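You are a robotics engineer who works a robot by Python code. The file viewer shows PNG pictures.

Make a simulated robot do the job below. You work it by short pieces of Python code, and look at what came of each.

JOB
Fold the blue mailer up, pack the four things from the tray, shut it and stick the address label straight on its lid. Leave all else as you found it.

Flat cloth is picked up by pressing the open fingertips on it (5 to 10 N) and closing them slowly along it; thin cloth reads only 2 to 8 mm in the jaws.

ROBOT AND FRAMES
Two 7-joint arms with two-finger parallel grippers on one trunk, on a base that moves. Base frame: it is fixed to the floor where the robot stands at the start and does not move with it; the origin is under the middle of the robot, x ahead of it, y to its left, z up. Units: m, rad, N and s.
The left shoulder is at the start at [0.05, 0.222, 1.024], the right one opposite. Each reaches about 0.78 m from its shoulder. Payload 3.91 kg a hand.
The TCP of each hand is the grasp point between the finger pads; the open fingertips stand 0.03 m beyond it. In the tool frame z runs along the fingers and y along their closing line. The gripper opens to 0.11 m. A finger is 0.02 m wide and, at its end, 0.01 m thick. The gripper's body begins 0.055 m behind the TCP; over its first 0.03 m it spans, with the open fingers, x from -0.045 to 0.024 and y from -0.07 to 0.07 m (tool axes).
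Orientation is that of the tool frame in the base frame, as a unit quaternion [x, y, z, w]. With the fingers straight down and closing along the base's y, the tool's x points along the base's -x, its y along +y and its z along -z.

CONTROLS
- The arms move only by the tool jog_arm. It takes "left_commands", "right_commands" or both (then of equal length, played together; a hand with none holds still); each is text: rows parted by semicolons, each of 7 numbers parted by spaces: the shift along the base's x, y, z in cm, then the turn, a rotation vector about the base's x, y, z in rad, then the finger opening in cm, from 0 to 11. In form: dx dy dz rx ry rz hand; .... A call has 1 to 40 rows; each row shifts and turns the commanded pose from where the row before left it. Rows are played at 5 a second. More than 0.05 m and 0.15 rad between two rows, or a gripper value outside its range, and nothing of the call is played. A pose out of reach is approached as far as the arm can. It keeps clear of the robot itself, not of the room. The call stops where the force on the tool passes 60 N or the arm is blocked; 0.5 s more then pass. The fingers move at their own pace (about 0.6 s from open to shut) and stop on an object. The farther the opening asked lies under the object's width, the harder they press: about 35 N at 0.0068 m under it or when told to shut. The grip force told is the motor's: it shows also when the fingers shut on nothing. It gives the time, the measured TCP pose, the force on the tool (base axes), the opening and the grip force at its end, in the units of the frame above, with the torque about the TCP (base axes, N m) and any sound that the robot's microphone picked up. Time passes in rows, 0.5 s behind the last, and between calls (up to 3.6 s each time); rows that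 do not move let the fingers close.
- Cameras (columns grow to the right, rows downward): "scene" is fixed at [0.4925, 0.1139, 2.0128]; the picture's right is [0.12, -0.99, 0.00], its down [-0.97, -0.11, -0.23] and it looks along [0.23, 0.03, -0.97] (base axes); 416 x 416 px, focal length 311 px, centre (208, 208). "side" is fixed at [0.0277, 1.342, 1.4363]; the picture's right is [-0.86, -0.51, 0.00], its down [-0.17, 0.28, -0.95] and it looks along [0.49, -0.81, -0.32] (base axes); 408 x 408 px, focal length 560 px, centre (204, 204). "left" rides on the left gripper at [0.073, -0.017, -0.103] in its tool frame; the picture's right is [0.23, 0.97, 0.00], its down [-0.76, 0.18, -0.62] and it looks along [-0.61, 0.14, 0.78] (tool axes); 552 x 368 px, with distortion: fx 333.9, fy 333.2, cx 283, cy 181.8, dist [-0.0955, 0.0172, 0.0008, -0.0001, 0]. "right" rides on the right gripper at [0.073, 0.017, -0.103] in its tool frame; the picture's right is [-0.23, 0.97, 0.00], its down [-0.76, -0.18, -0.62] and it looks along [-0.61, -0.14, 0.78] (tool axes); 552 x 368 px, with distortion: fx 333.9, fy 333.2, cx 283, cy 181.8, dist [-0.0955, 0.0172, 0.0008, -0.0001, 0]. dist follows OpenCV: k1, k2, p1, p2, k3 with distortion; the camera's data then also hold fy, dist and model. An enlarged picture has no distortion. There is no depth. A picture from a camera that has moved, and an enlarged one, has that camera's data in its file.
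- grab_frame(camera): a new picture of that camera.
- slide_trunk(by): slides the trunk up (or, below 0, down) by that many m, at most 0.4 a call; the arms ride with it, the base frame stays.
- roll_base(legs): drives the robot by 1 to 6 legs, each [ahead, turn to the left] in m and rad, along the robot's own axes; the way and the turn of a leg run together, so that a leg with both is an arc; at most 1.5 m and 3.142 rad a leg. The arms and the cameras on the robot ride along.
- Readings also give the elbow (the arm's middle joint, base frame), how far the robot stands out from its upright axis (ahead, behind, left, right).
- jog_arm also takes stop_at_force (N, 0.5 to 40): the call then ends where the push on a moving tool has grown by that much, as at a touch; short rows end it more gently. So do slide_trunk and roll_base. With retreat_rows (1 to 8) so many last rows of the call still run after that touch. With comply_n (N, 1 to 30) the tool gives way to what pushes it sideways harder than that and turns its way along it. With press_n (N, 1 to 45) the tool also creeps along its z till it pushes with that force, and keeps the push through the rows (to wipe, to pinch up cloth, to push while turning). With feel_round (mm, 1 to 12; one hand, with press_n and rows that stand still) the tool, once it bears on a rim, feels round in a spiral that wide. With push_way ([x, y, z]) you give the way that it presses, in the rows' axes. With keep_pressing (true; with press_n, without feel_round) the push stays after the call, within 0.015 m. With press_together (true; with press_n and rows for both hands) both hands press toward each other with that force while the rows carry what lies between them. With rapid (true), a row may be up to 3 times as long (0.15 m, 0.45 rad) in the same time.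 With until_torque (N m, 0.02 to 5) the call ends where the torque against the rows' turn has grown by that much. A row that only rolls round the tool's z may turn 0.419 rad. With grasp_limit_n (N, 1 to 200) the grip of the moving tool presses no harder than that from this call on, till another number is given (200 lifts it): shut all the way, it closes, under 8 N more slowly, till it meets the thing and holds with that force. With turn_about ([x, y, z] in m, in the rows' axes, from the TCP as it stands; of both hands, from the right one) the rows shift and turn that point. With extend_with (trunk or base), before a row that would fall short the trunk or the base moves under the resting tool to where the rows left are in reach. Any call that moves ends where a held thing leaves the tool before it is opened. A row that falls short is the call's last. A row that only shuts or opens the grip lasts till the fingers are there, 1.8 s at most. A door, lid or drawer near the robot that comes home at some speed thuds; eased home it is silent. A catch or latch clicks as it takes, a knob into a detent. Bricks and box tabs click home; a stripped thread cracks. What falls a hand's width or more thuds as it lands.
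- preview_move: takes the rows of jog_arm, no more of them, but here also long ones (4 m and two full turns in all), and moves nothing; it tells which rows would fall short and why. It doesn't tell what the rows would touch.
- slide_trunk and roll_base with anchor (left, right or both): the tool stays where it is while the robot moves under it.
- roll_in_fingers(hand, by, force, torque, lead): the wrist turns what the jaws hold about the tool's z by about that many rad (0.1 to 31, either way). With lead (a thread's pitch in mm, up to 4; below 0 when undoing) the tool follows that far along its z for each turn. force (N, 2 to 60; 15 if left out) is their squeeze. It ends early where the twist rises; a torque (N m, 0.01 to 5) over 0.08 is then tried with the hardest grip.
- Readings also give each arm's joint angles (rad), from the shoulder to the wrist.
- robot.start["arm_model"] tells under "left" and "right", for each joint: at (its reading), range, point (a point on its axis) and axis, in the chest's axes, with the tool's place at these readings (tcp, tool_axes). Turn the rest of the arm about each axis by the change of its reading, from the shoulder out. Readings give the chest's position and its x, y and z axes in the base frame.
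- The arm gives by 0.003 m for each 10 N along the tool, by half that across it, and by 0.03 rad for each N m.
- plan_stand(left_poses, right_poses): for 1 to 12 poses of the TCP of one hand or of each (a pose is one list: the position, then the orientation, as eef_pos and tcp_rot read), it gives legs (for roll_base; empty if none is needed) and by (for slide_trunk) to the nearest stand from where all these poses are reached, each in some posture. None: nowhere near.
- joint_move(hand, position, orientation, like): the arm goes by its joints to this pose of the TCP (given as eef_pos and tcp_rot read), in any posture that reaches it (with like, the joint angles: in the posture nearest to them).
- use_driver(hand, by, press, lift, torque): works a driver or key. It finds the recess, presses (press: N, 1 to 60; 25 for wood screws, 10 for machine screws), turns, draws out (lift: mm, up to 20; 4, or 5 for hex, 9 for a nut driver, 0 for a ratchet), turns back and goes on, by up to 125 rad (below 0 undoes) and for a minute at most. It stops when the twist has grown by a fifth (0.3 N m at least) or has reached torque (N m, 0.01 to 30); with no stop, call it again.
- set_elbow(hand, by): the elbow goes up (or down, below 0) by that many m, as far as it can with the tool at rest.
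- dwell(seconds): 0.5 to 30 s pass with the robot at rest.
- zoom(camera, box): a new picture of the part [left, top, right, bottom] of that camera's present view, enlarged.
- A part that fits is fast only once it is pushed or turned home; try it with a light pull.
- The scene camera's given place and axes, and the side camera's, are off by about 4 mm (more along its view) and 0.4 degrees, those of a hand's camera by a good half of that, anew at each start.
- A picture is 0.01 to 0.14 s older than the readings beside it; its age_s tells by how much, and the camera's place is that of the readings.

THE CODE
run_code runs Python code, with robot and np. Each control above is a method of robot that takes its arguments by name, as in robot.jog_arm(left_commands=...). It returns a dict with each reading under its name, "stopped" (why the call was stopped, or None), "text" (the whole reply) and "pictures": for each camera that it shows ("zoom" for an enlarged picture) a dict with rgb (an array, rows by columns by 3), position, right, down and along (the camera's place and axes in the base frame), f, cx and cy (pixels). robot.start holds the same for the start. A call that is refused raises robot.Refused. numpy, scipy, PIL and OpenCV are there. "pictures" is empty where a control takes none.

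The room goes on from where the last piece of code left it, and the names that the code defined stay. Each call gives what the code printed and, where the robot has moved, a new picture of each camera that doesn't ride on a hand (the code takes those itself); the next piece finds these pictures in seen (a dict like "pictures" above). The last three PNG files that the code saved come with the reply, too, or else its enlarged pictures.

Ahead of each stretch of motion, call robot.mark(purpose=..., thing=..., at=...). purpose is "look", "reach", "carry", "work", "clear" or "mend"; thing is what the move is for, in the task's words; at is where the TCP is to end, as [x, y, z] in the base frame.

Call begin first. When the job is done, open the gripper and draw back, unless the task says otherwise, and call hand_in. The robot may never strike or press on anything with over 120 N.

Request:
begin()

```text
The code runs in /workdir/runs/start0.
time: 0.0
left_eef_pos: [0.3253, 0.1019, 1.0455]
left_tcp_rot: [0.0, 1.0, -0.001, 0.0]
left_ft_force: [-0.9, 0.5, 0.0]
left_wrist_torque: [0.0, 0.0, -0.07]
left_gripper_width: 0.1099
left_finger_force: 0.0
left_joint angles: [2.03, 0.592, -1.34, 1.925, 2.121, -1.864, 1.463]
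left_elbow: [0.2784, 0.3737, 1.1413]
right_eef_pos: [0.4003, -0.238, 1.1748]
right_tcp_rot: [0.0, 1.0, -0.001, 0.001]
right_ft_force: [-0.3, 0.9, 0.4]
right_wrist_torque: [0.02, 0.01, -0.01]
right_gripper_width: 0.11
right_finger_force: 0.1
right_joint angles: [2.82, -0.41, 2.445, 1.304, 0.531, 1.803, 2.648]
right_elbow: [0.1476, -0.1152, 1.2853]
trunk travel left (down, up): [-0.266, 0.217]
robot x, y, heading: [0.0012, 0.0006, 0.002]
stands out: [0.447, 0.293, 0.435, 0.308]
chest position: [-0.0002, 0.0, 1.0237]
chest axes: [[1.0, 0.0, 0.0], [0.0, 1.0, 0.0], [0.0, 0.0, 1.0]]
at 0 s; pictures: scene, side
```

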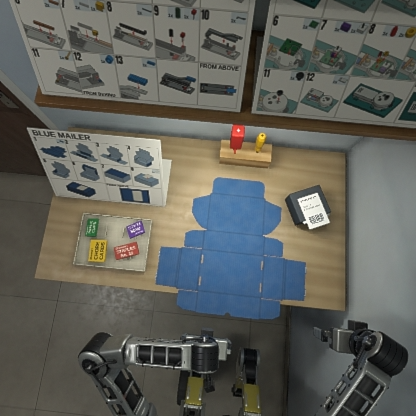

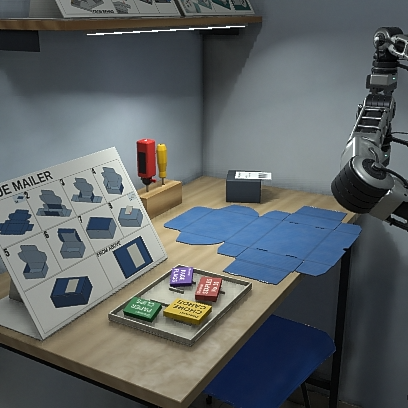

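```python
from PIL import Image
import cv2, json
print({k:(v if k not in('pictures',) else list(v.keys())) for k,v in robot.start.items() if k!='text'})
def save(p,name,scale=1):
    im=Image.fromarray(np.asarray(p['rgb']).astype(np.uint8))
    if scale!=1: im=im.resize((int(im.width*scale),int(im.height*scale)),Image.LANCZOS)
    im.save(name)
z1=robot.zoom(camera='scene',box=[20,115,180,215])['pictures']['zoom']
z2=robot.zoom(camera='side',box=[0,140,180,340])['pictures']['zoom']
z3=robot.zoom(camera='scene',box=[145,165,315,335])['pictures']['zoom']
for z in (z1,z2,z3): print(z['rgb'].shape,{k:v for k,v in z.items() if k!='rgb'})
save(z1,'a.png',2);save(z2,'b.png',2);save(z3,'c.png',2)
```

```text
{'stopped': None, 'time': 0.0, 'left_eef_pos': [0.3253, 0.1019, 1.0455], 'left_tcp_rot': [0.0, 1.0, -0.001, 0.0], 'left_ft_force': [-0.9, 0.5, 0.0], 'left_wrist_torque': [0.0, 0.0, -0.07], 'left_gripper_width': 0.1099, 'left_finger_force': 0.0, 'left_joint angles': [2.03, 0.592, -1.34, 1.925, 2.121, -1.864, 1.463], 'left_elbow': [0.2784, 0.3737, 1.1413], 'right_eef_pos': [0.4003, -0.238, 1.1748], 'right_tcp_rot': [0.0, 1.0, -0.001, 0.001], 'right_ft_force': [-0.3, 0.9, 0.4], 'right_wrist_torque': [0.02, 0.01, -0.01], 'right_gripper_width': 0.11, 'right_finger_force': 0.1, 'right_joint angles': [2.82, -0.41, 2.445, 1.304, 0.531, 1.803, 2.648], 'right_elbow': [0.1476, -0.1152, 1.2853], 'trunk travel left (down, up)': [-0.266, 0.217], 'robot x, y, heading': [0.0012, 0.0006, 0.002], 'stands out': [0.447, 0.293, 0.435, 0.308], 'chest position': [-0.0002, 0.0, 1.0237], 'chest axes': [[1.0, 0.0, 0.0], [0.0, 1.0, 0.0], [0.0, 0.0, 1.0]], 'pictures': ['scene', 'right', 'left', 'side'], 'arm_model': {'left': {'at': [2.02947, 0.59097, -1.34059, 1.92457, 2.11988, -1.86366, 1.46276], 'range':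 [[-1.15192, 2.96706], [-0.40143, 2.56563], [-2.56563, 2.56563], [0.03491, 2.51327], [-2.86234, 2.86234], [-2.00713, 2.00713], [-3.00197, 3.00197]], 'point': [[0.05, 0.1578, 0.0], [0.05, 0.2222, 0.0], [0.1165, 0.272, 0.0328], [0.2793, 0.3719, 0.1183], [0.3055, 0.289, 0.155], [0.3257, 0.1027, 0.2118], [0.3257, 0.1026, 0.1568]], 'axis': [[0.0, -1.0, 0.0], [-0.4428, 0.0, 0.8966], [-0.7446, -0.5571, -0.3677], [0.5451, -0.1895, -0.8167], [-0.1034, 0.9515, -0.2898], [-0.9942, -0.1079, 0.0005], [0.0004, 0.0011, 1.0]], 'slides': [False, False, False, False, False, False, False], 'tcp': [0.3257, 0.1025, 0.0218], 'tool_axes': [[-1.0, -0.0001, 0.0004], [-0.0001, 1.0, -0.0011], [-0.0004, -0.0011, -1.0]]}, 'right': {'at': [2.82045, -0.40998, 2.44608, 1.30394, 0.53075, 1.8024, 2.64732], 'range': [[-1.15192, 2.96706], [-0.40143, 2.56563], [-2.56563, 2.56563], [0.03491, 2.51327], [-2.86234, 2.86234], [-2.00713, 2.00713], [-3.00197, 3.00197]], 'point': [[0.05, -0.1578, 0.0], [0.05, -0.2222, 0.0], [0.0758, -0.1866, 0.0777], [0.1523, -0.1154, 0.259], [0.2326, -0.1471, 0.2969], [0.4004, -0.2376, 0.3419], [0.4004, -0.2376, 0.2869]], 'axis': [[0.0, -1.0, 0.0], [0.9489, 0.0, -0.3157], [0.2895, 0.3986, 0.8702], [0.5115, 0.704, -0.4927], [0.8568, -0.4618, 0.2295], [0.4745, 0.8803, 0.0], [0.0, 0.0, -1.0]], 'slides': [False, False, False, False, False, False, False], 'tcp': [0.4004, -0.2376, 0.1519], 'tool_axes': [[-1.0, 0.0, 0.0], [0.0, 1.0, 0.0], [0.0, 0.0, -1.0]]}}}
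(416, 416, 3) {'position': array([0.4925, 0.1139, 2.0128]), 'right': array([ 0.115 , -0.9934,  0.    ]), 'down': array([-0.9673, -0.112 , -0.2277]), 'along': array([ 0.2262,  0.0262, -0.9737]), 'f': 809.5, 'cx': 488.8, 'cy': 319.8, 'age_s': 0.031}
(408, 408, 3) {'position': array([0.0277, 1.342 , 1.4363]), 'right': array([-0.858 , -0.5136,  0.    ]), 'down': array([-0.1665,  0.2782, -0.946 ]), 'along': array([ 0.4858, -0.8117, -0.3243]), 'f': 1143.4, 'cx': 416.2, 'cy': 130.6, 'age_s': 0.034}
(416, 416, 3) {'position': array([0.4925, 0.1139, 2.0128]), 'right': array([ 0.115 , -0.9934,  0.    ]), 'down': array([-0.9673, -0.112 , -0.2277]), 'along': array([ 0.2262,  0.0262, -0.9737]), 'f': 761.9, 'cx': 154.2, 'cy': 105.2, 'age_s': 0.031}
at 0 s; pictures: a.png, b.png, c.png
```

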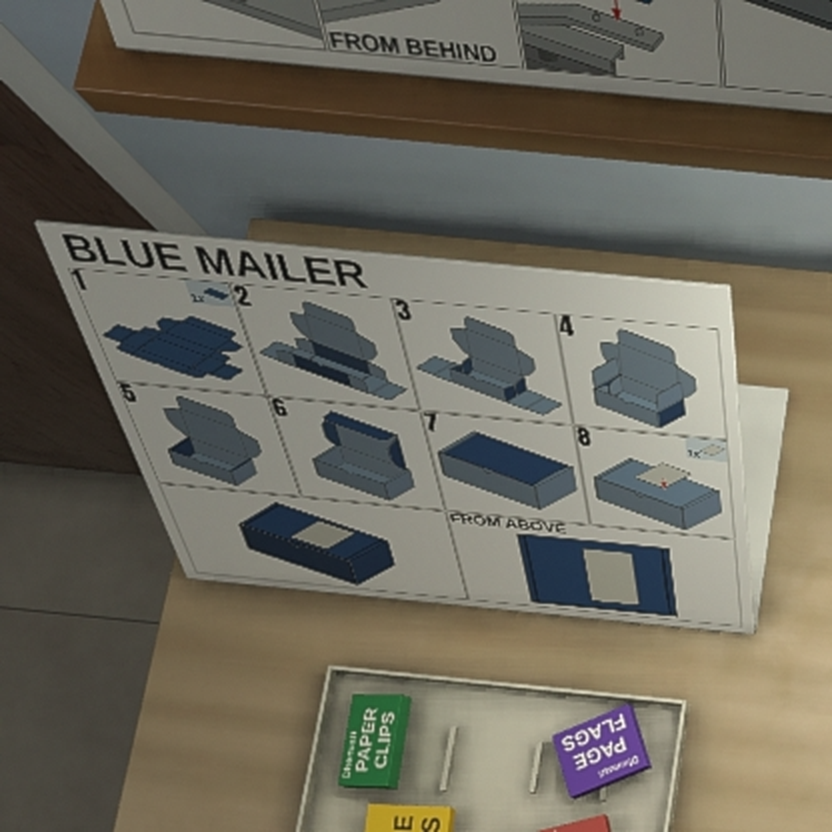

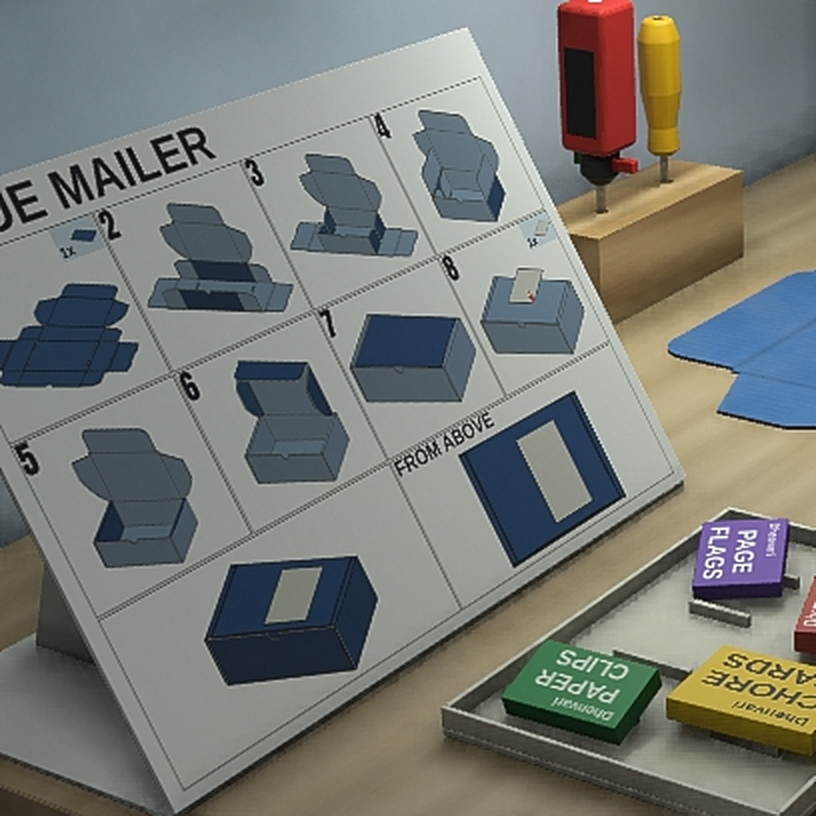

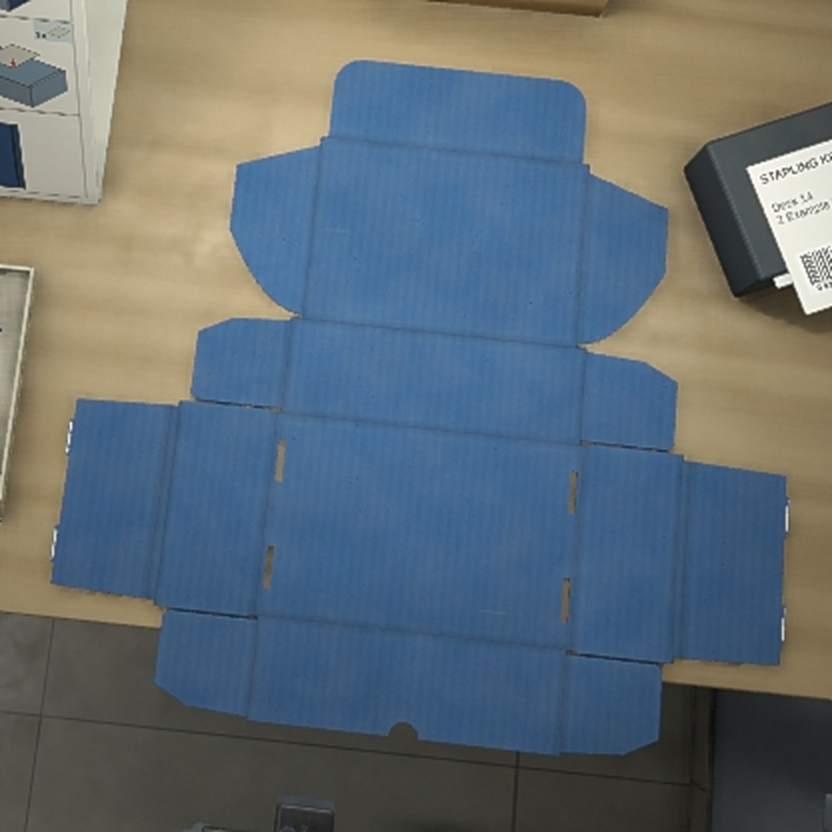

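```python
def Z(cam,box):
    return robot.zoom(camera=cam,box=box)['pictures']['zoom']
ims=[]
for box in ([25,175,95,245],[75,155,145,225],[0,220,70,290],[42,198,112,268]):
    ims.append(Z('side',box)['rgb'])
im=np.vstack([np.hstack(ims[:2]),np.hstack(ims[2:])])
Image.fromarray(im).resize((1300,1300),Image.LANCZOS).save('a.png')
ims=[]
for box in ([60,130,115,185],[105,135,160,190],[40,145,95,200],[110,160,165,215]):
    ims.append(Z('scene',box)['rgb'])
im=np.vstack([np.hstack(ims[:2]),np.hstack(ims[2:])])
Image.fromarray(im).resize((1300,1300),Image.LANCZOS).save('b.png')
ims=[Z('side',[150,180,370,400])['rgb'],Z('side',[215,160,285,230])['rgb'],Z('scene',[275,175,345,245])['rgb'][:408,:408],Z('scene',[65,195,160,290])['rgb'][:408,:408]]
im=np.vstack([np.hstack(ims[:2]),np.hstack(ims[2:])])
Image.fromarray(im).resize((1300,1300),Image.LANCZOS).save('c.png')
```

```text
at 0 s; pictures: a.png, b.png, c.png
```

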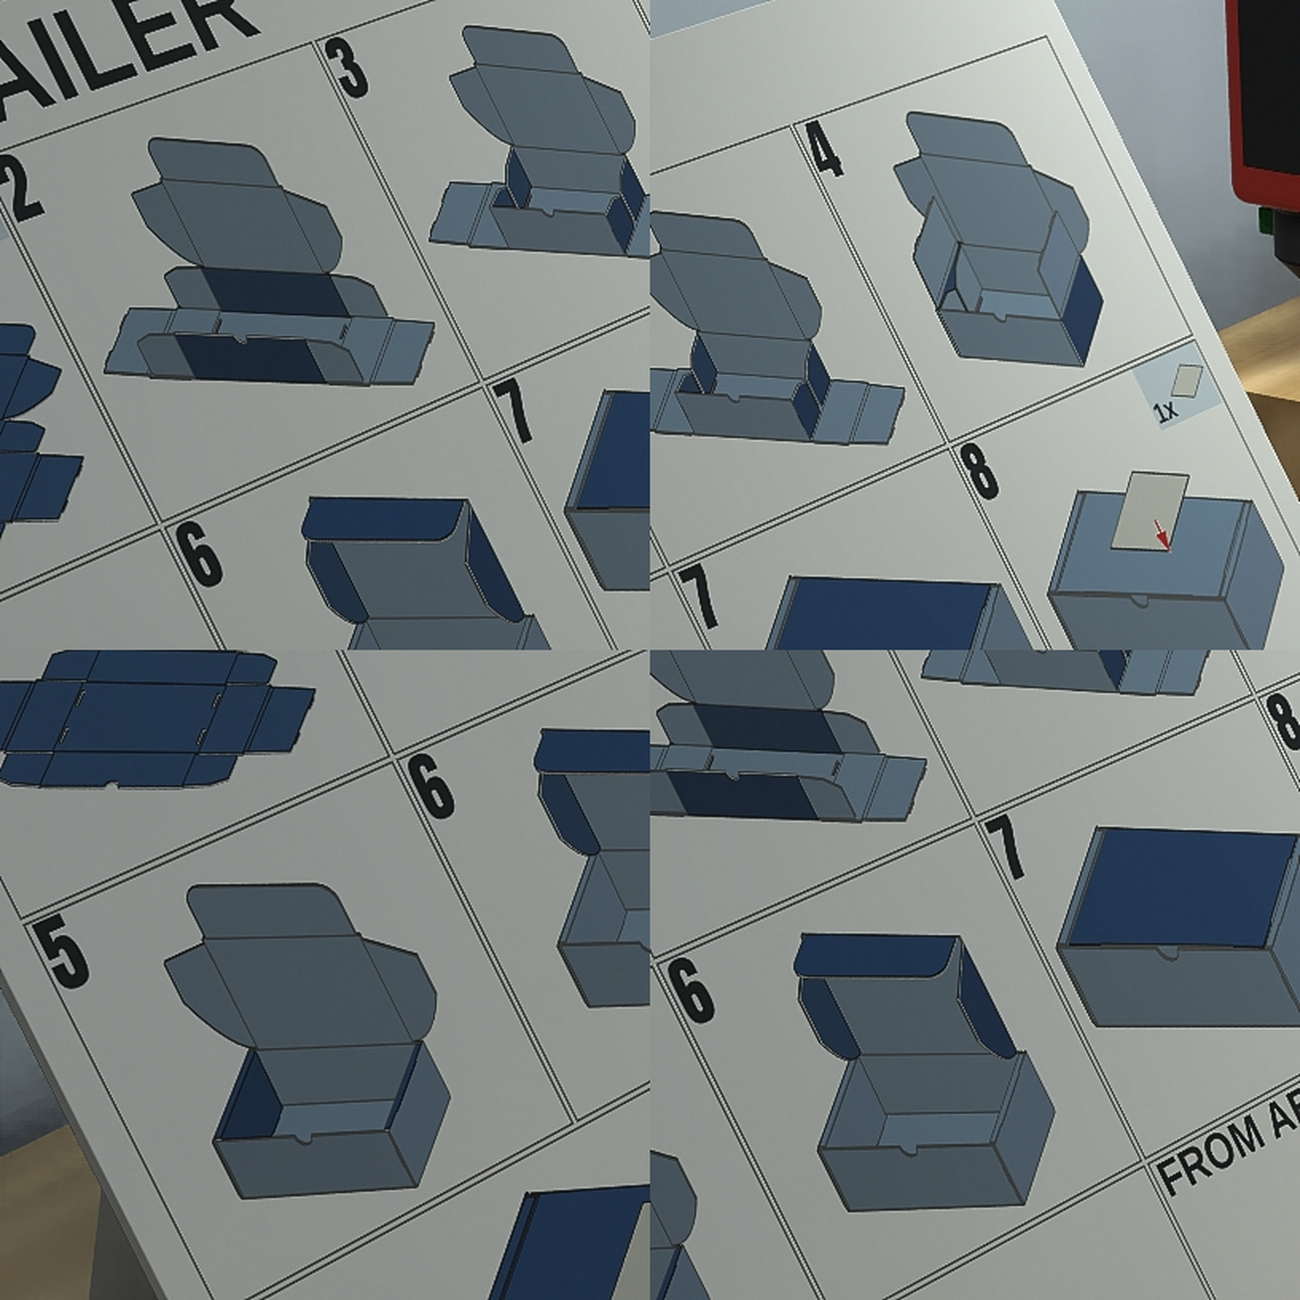

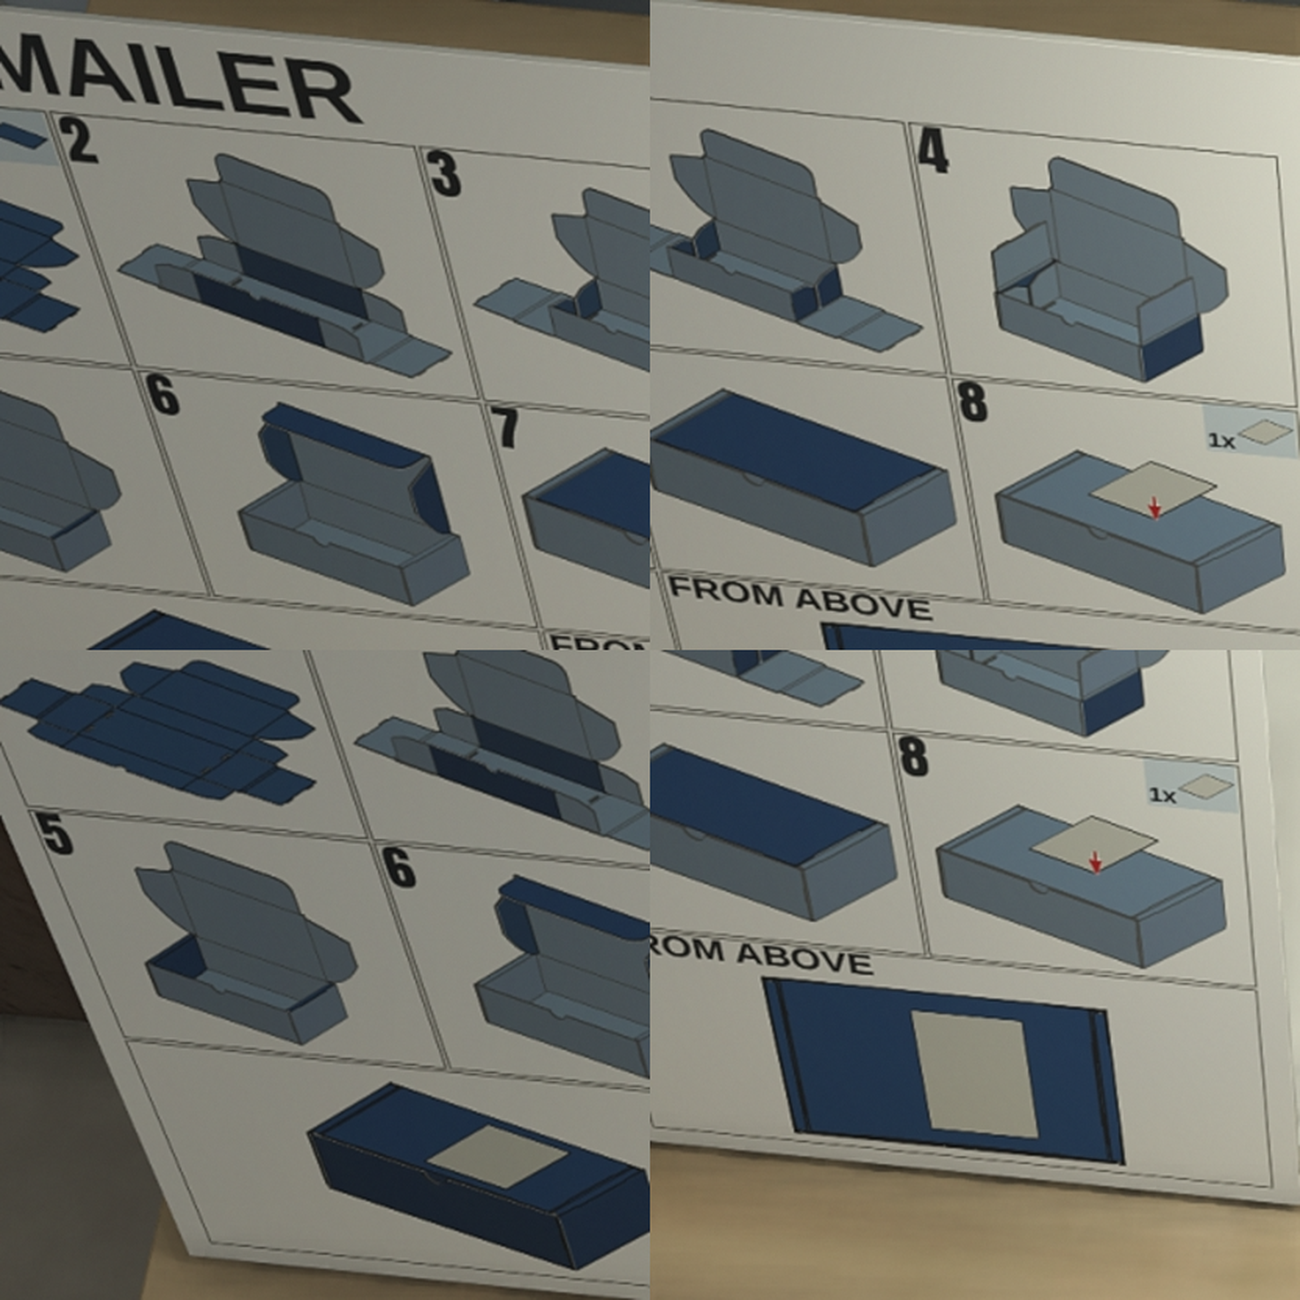

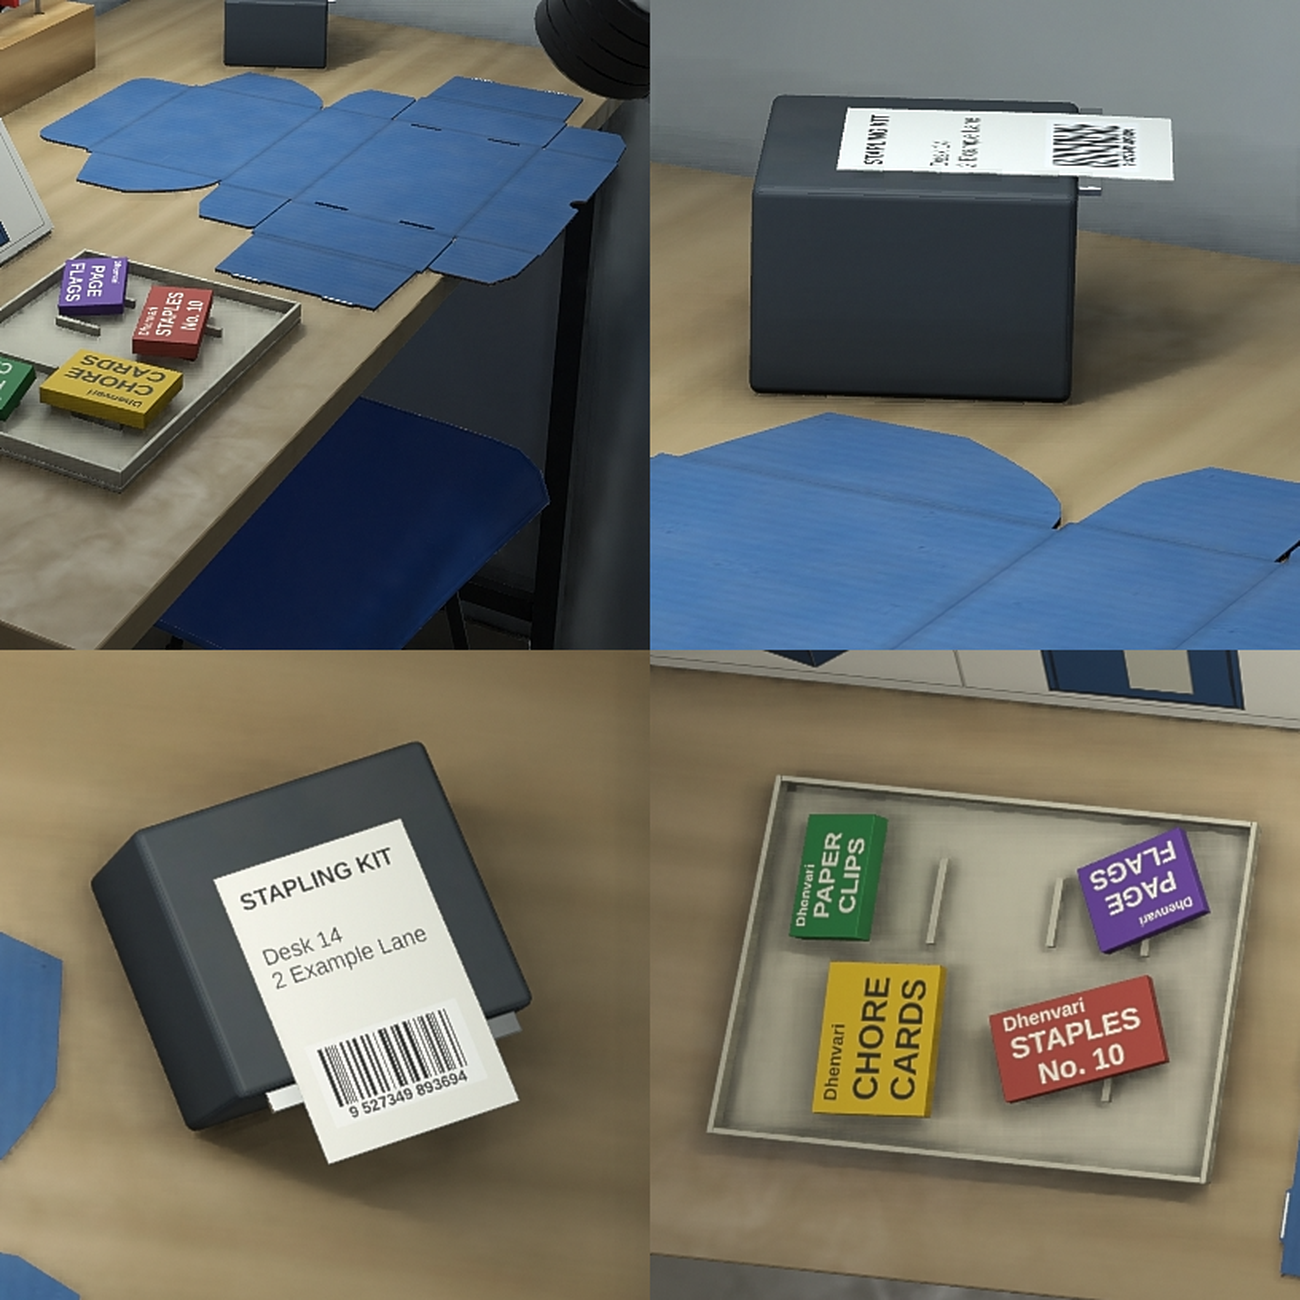

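```python
L=robot.grab_frame(camera='left')['pictures']['left']; R=robot.grab_frame(camera='right')['pictures']['right']
print({k:v for k,v in L.items() if k!='rgb'});print({k:v for k,v in R.items() if k!='rgb'})
Image.fromarray(np.vstack([L['rgb'],R['rgb']])).resize((1104,1472),Image.LANCZOS).save('a.png')
def mosaic(cam,box,n=(2,2)):
    # stitched high-res view, returns pinhole picture dict
    x0,y0,x1,y1=box; w=(x1-x0)/n[0]; h=(y1-y0)/n[1]
    rows=[];first=None
    for j in range(n[1]):
        r=[]
        for i in range(n[0]):
            z=Z(cam,[x0+i*w,y0+j*h,x0+(i+1)*w,y0+(j+1)*h])
            if first is None:first=z
            r.append(z['rgb'])
        rows.append(np.hstack(r))
    p=dict(first);p['rgb']=np.vstack(rows);return p
S0=mosaic('scene',[140,165,320,345],(3,3)); print(S0['rgb'].shape,S0['f'],S0['cx'],S0['cy'])
D0=mosaic('side',[155,180,371,324],(3,2)); print(D0['rgb'].shape,D0['f'],D0['cx'],D0['cy'])
save(S0,'b.png');save(D0,'c.png')
```

```text
{'position': array([0.2524, 0.086 , 1.1497]), 'right': array([-0.2269,  0.9739, -0.0013]), 'down': array([0.7632, 0.1786, 0.621 ]), 'along': array([ 0.605 ,  0.1399, -0.7838]), 'f': 333.9, 'cx': 283.0, 'cy': 181.8, 'fy': 333.2, 'dist': array([-0.0955,  0.0172,  0.0008, -0.0001,  0.    ]), 'model': 'radial', 'age_s': 0.027}
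{'position': array([ 0.3267, -0.2203,  1.2774]), 'right': array([2.266e-01, 9.739e-01, 1.000e-04]), 'down': array([ 0.7619, -0.1774,  0.623 ]), 'along': array([ 0.6068, -0.1411, -0.7823]), 'f': 333.9, 'cx': 283.0, 'cy': 181.8, 'fy': 333.2, 'dist': array([-0.0955,  0.0172,  0.0008, -0.0001,  0.    ]), 'model': 'radial', 'age_s': 0.047}
(1248, 1248, 3) 2158.7 471.5 298.1
(816, 1224, 3) 3176.1 277.7 136.0
at 0 s; pictures: a.png, b.png, c.png
```

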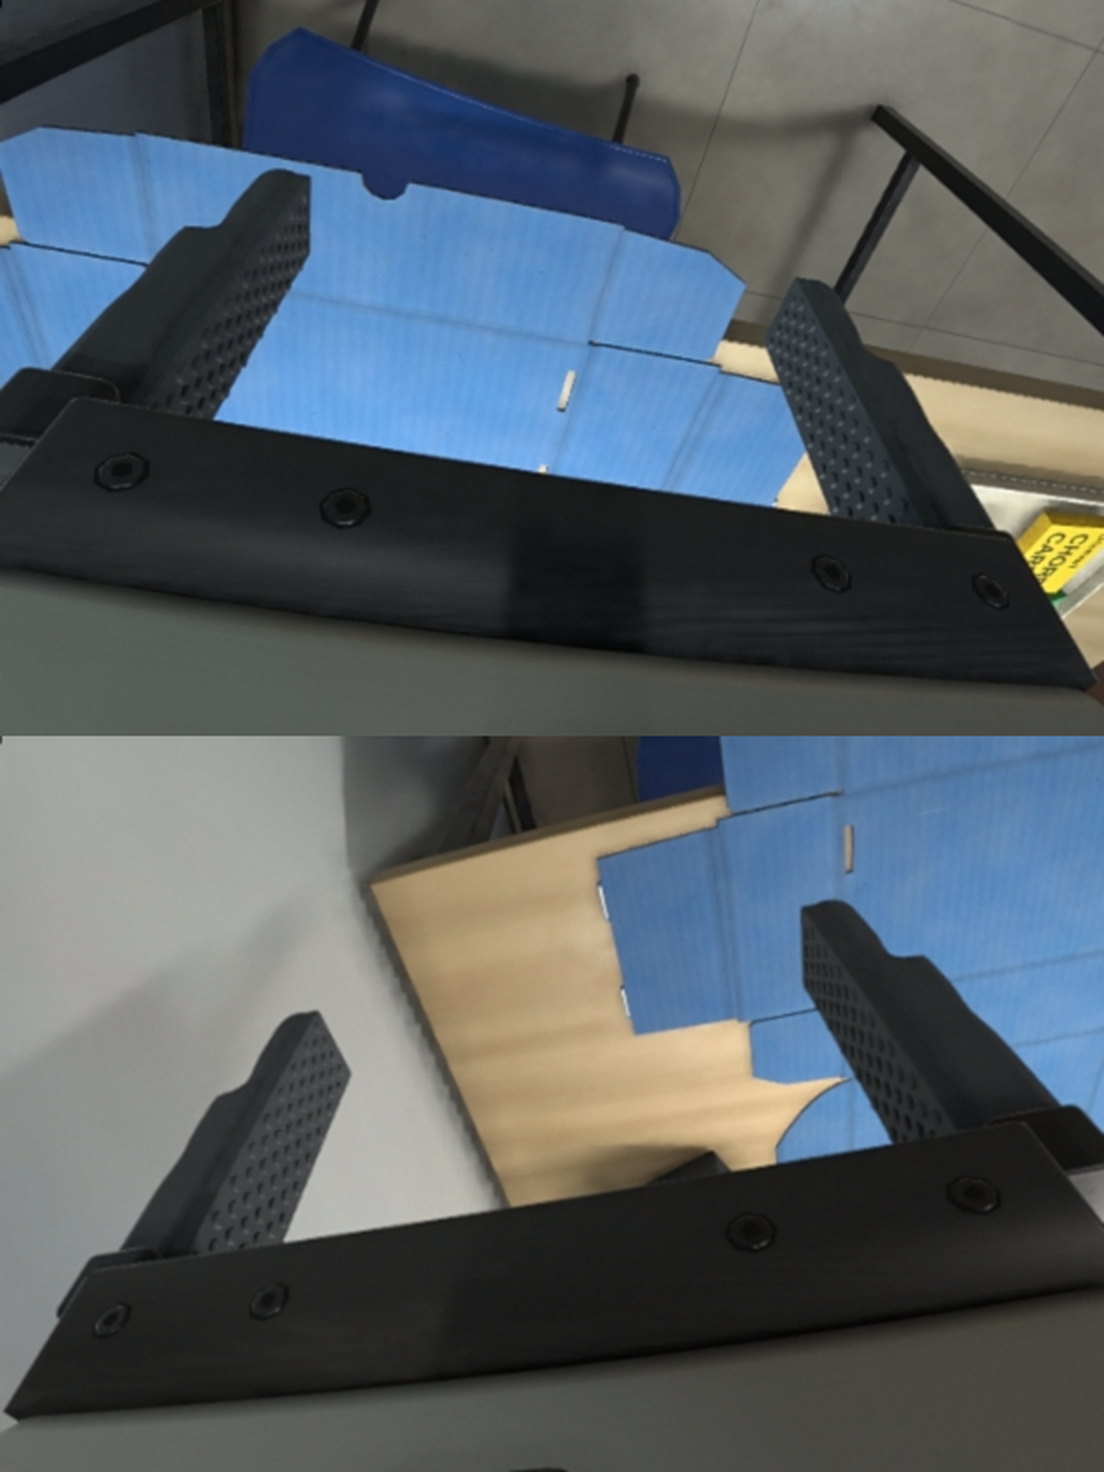

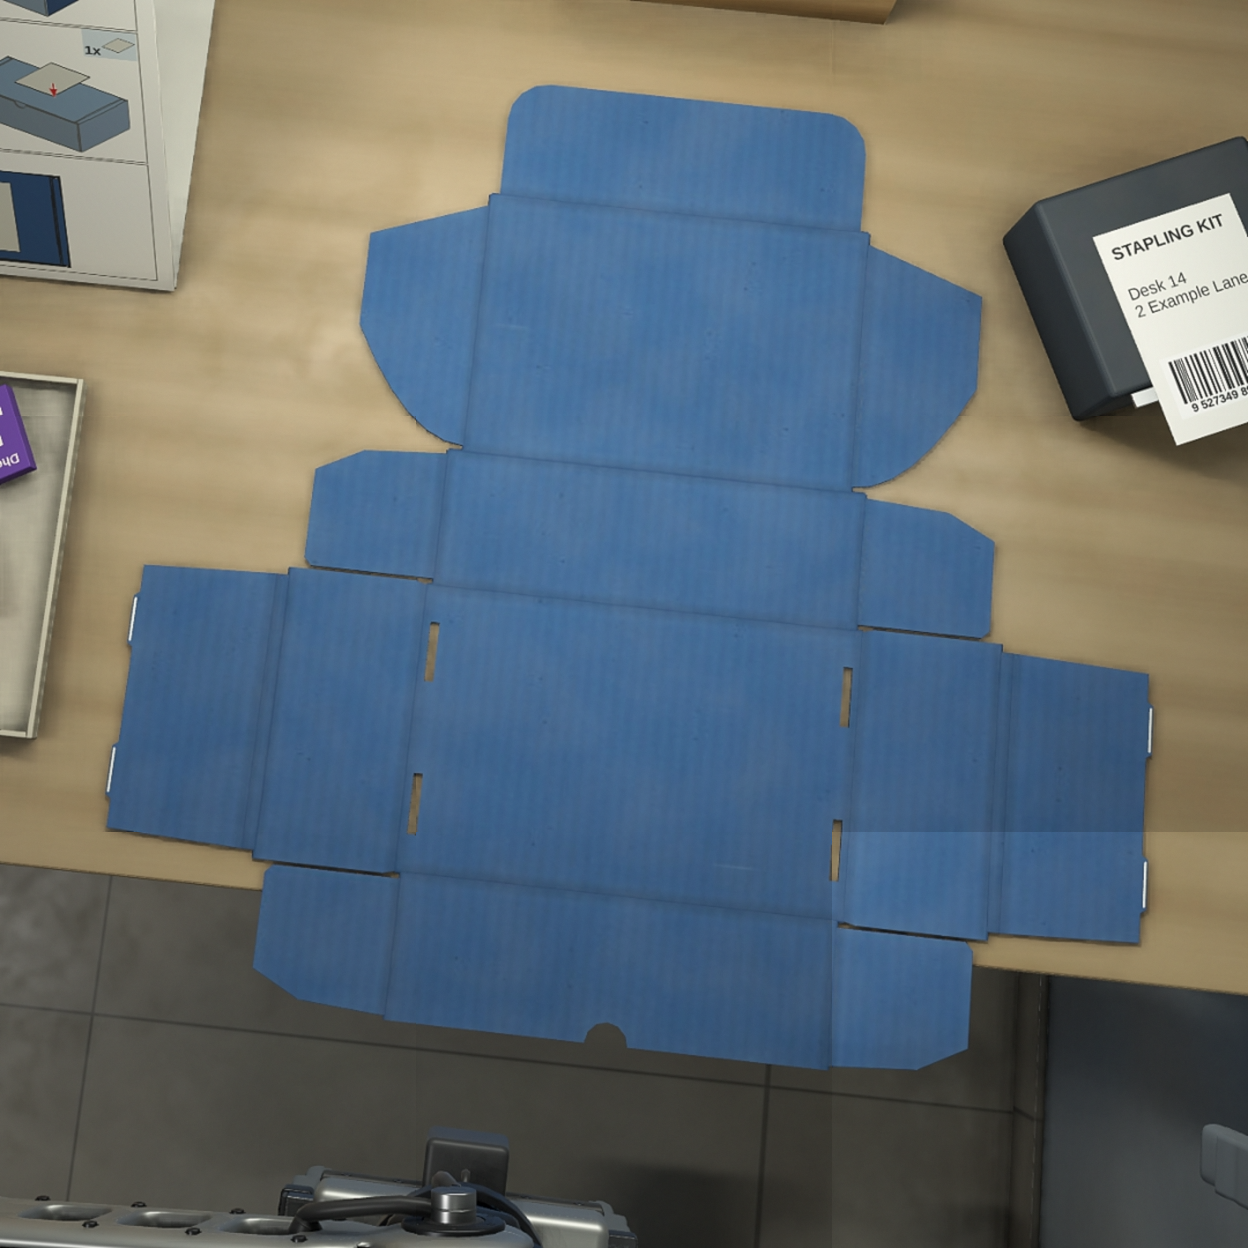

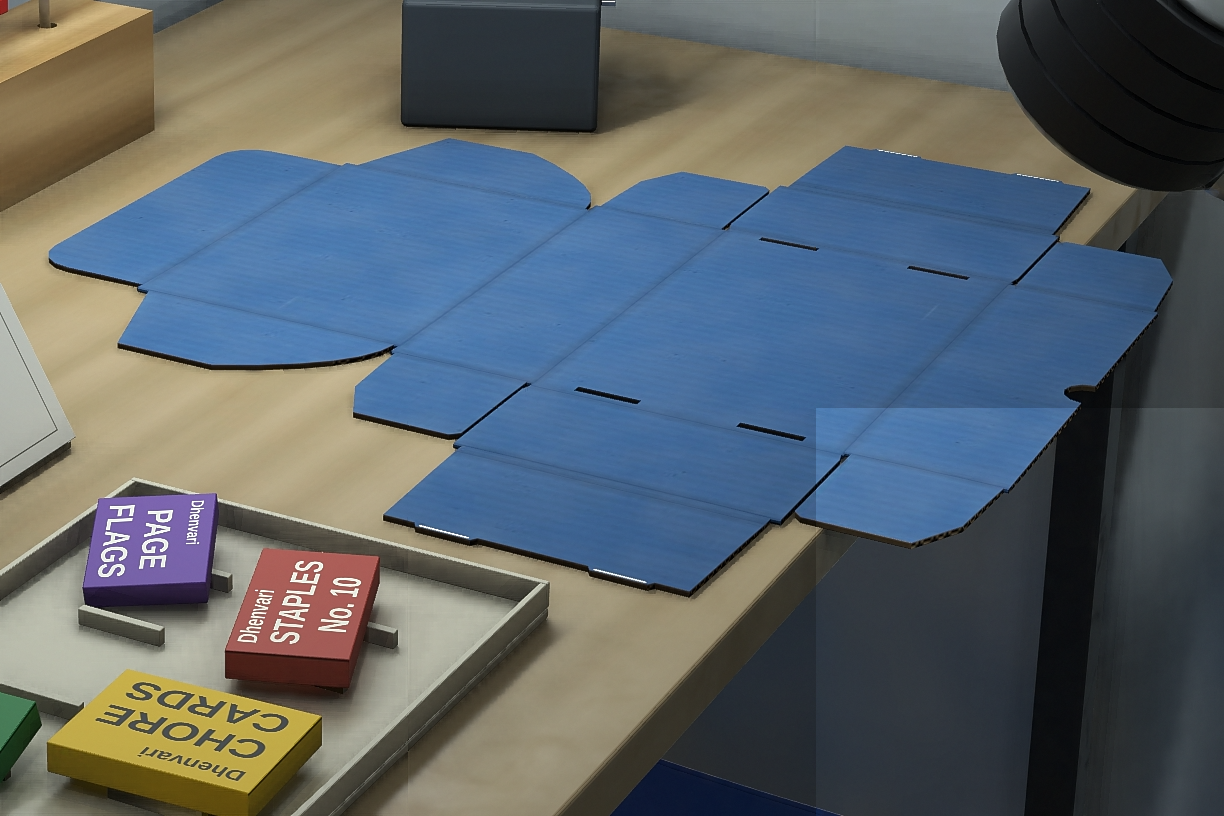

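```python
from scipy.spatial.transform import Rotation as Rot
np.set_printoptions(precision=4,suppress=True,linewidth=160)
def ray(p,u,v):
    if 'dist' in p and p.get('dist') is not None:
        K=np.array([[p['f'],0,p['cx']],[0,p['fy'],p['cy']],[0,0,1]])
        x,y=cv2.undistortPoints(np.array([[[u,v]]],float),K,np.array(p['dist'],float))[0,0]
    else:
        x=(u-p['cx'])/p['f'];y=(v-p['cy'])/p['f']
    d=np.array(p['along'])+x*np.array(p['right'])+y*np.array(p['down'])
    return np.array(p['position']),d/np.linalg.norm(d)
def onz(p,u,v,z):
    o,d=ray(p,u,v);return o+d*(z-o[2])/d[2]
def tri(*obs):
    A=np.zeros((3,3));b=np.zeros(3);rs=[ray(*o) for o in obs]
    for o,d in rs:
        M=np.eye(3)-np.outer(d,d);A+=M;b+=M@o
    X=np.linalg.solve(A,b)
    return X,[round(float(np.linalg.norm(np.cross(X-o,d))),4) for o,d in rs]
def proj(p,X):
    X=np.atleast_2d(X)-np.array(p['position'])
    c=np.stack([X@p['right'],X@p['down'],X@p['along']],1)
    x=c[:,0]/c[:,2];y=c[:,1]/c[:,2]
    if p.get('dist') is not None:
        k1,k2,p1,p2,k3=p['dist'];r2=x*x+y*y;s=1+k1*r2+k2*r2*r2
        x,y=x*s+2*p1*x*y+p2*(r2+2*x*x),y*s+p1*(r2+2*y*y)+2*p2*x*y
    return np.stack([p['f']*x+p['cx'],p.get('fy',p['f'])*y+p['cy']],1)
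pairs={'Linner far':((144,565),(384,516)),'Linner near':((107,827),(691,591)),'Rinner far':((1148,674),(846,146)),'Rinner near':((1139,942),(1089,187)),
'Lwing corner':((370,233),(118,343)),'Rwing corner':((982,297),(449,138)),'lid FL':((491,194),(138,287)),'lid FR':((869,233),(347,163)),
'slot L far a':((435,622),(578,388)),'slot L near b':((412,835),(804,437)),'slot R far a':((848,667),(761,238)),'slot R near b':((835,881),(968,277)),
'front L':((385,1019),(1006,490)),'front R':((827,1069),(1157,312))}
for k,(a,b) in pairs.items(): print(k,tri((S0,*a),(D0,*b)))
```

```text
Linner far (array([0.5967, 0.3018, 0.8645]), [0.0022, 0.0022])
Linner near (array([0.4607, 0.3002, 0.8655]), [0.002, 0.002])
Rinner far (array([ 0.6016, -0.2293,  0.8671]), [0.0033, 0.0033])
Rinner near (array([ 0.4664, -0.2303,  0.8683]), [0.0035, 0.0035])
Lwing corner (array([0.7916, 0.2057, 0.865 ]), [0.0025, 0.0025])
Rwing corner (array([ 0.7948, -0.1305,  0.8663]), [0.0035, 0.0035])
lid FL (array([0.8217, 0.1422, 0.8651]), [0.0029, 0.0029])
lid FR (array([ 0.8236, -0.0668,  0.8657]), [0.0032, 0.0032])
slot L far a (array([0.5845, 0.1446, 0.866 ]), [0.0022, 0.0022])
slot L near b (array([0.4758, 0.1436, 0.8669]), [0.003, 0.003])
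slot R far a (array([ 0.5867, -0.0732,  0.8669]), [0.0028, 0.0028])
slot R near b (array([ 0.4783, -0.0746,  0.8674]), [0.0032, 0.0032])
front L (array([0.3845, 0.1462, 0.8651]), [0.0031, 0.0031])
front R (array([ 0.3864, -0.0778,  0.8671]), [0.0029, 0.0029])
at 0 s; pictures: none, as the robot has not moved
```

```python
LZ=Z('left',[0,40,420,320]); RZ=Z('right',[170,0,552,255])
print(LZ['rgb'].shape,RZ['rgb'].shape, {k:v for k,v in LZ.items() if k!='rgb'})
save(LZ,'a.png',2.5);save(RZ,'b.png',2.5)
def ortho(p,x0,x1,y0,y1,z,res=0.0005):
    # image: up=+x, left=+y
    xs=np.arange(x1,x0,-res);ys=np.arange(y1,y0,-res)
    X,Y=np.meshgrid(xs,ys,indexing='ij')
    uv=proj(p,np.stack([X.ravel(),Y.ravel(),np.full(X.size,z)],1)).astype(np.float32)
    return cv2.remap(np.asarray(p['rgb']),uv[:,0].reshape(X.shape),uv[:,1].reshape(X.shape),cv2.INTER_CUBIC)
def grid(im,x1,y1,res,step=0.02):
    im=im.copy();H,W=im.shape[:2]
    for x in np.arange(np.floor(x1/step)*step,x1-H*res,-step):
        r=int(round((x1-x)/res));cv2.line(im,(0,r),(12,r),(255,255,0),1);cv2.putText(im,'%.2f'%x,(14,r+4),0,0.4,(255,255,0),1)
    for y in np.arange(np.floor(y1/step)*step,y1-W*res,-step):
        c=int(round((y1-y)/res));cv2.line(im,(c,0),(c,12),(255,255,0),1);cv2.putText(im,'%.2f'%y,(c-16,24),0,0.35,(255,255,0),1)
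    return im
Image.fromarray(grid(ortho(S0,0.36,0.92,-0.26,0.34,0.866),0.92,0.34,0.0005)).save('c.png')
```

```text
(372, 552, 3) (372, 552, 3) {'position': array([0.2524, 0.086 , 1.1497]), 'right': array([-0.2269,  0.9739, -0.0013]), 'down': array([0.7632, 0.1786, 0.621 ]), 'along': array([ 0.605 ,  0.1399, -0.7838]), 'f': 406.8, 'cx': 377.5, 'cy': 189.1, 'age_s': 0.027}
at 0 s; pictures: a.png, b.png, c.png
```

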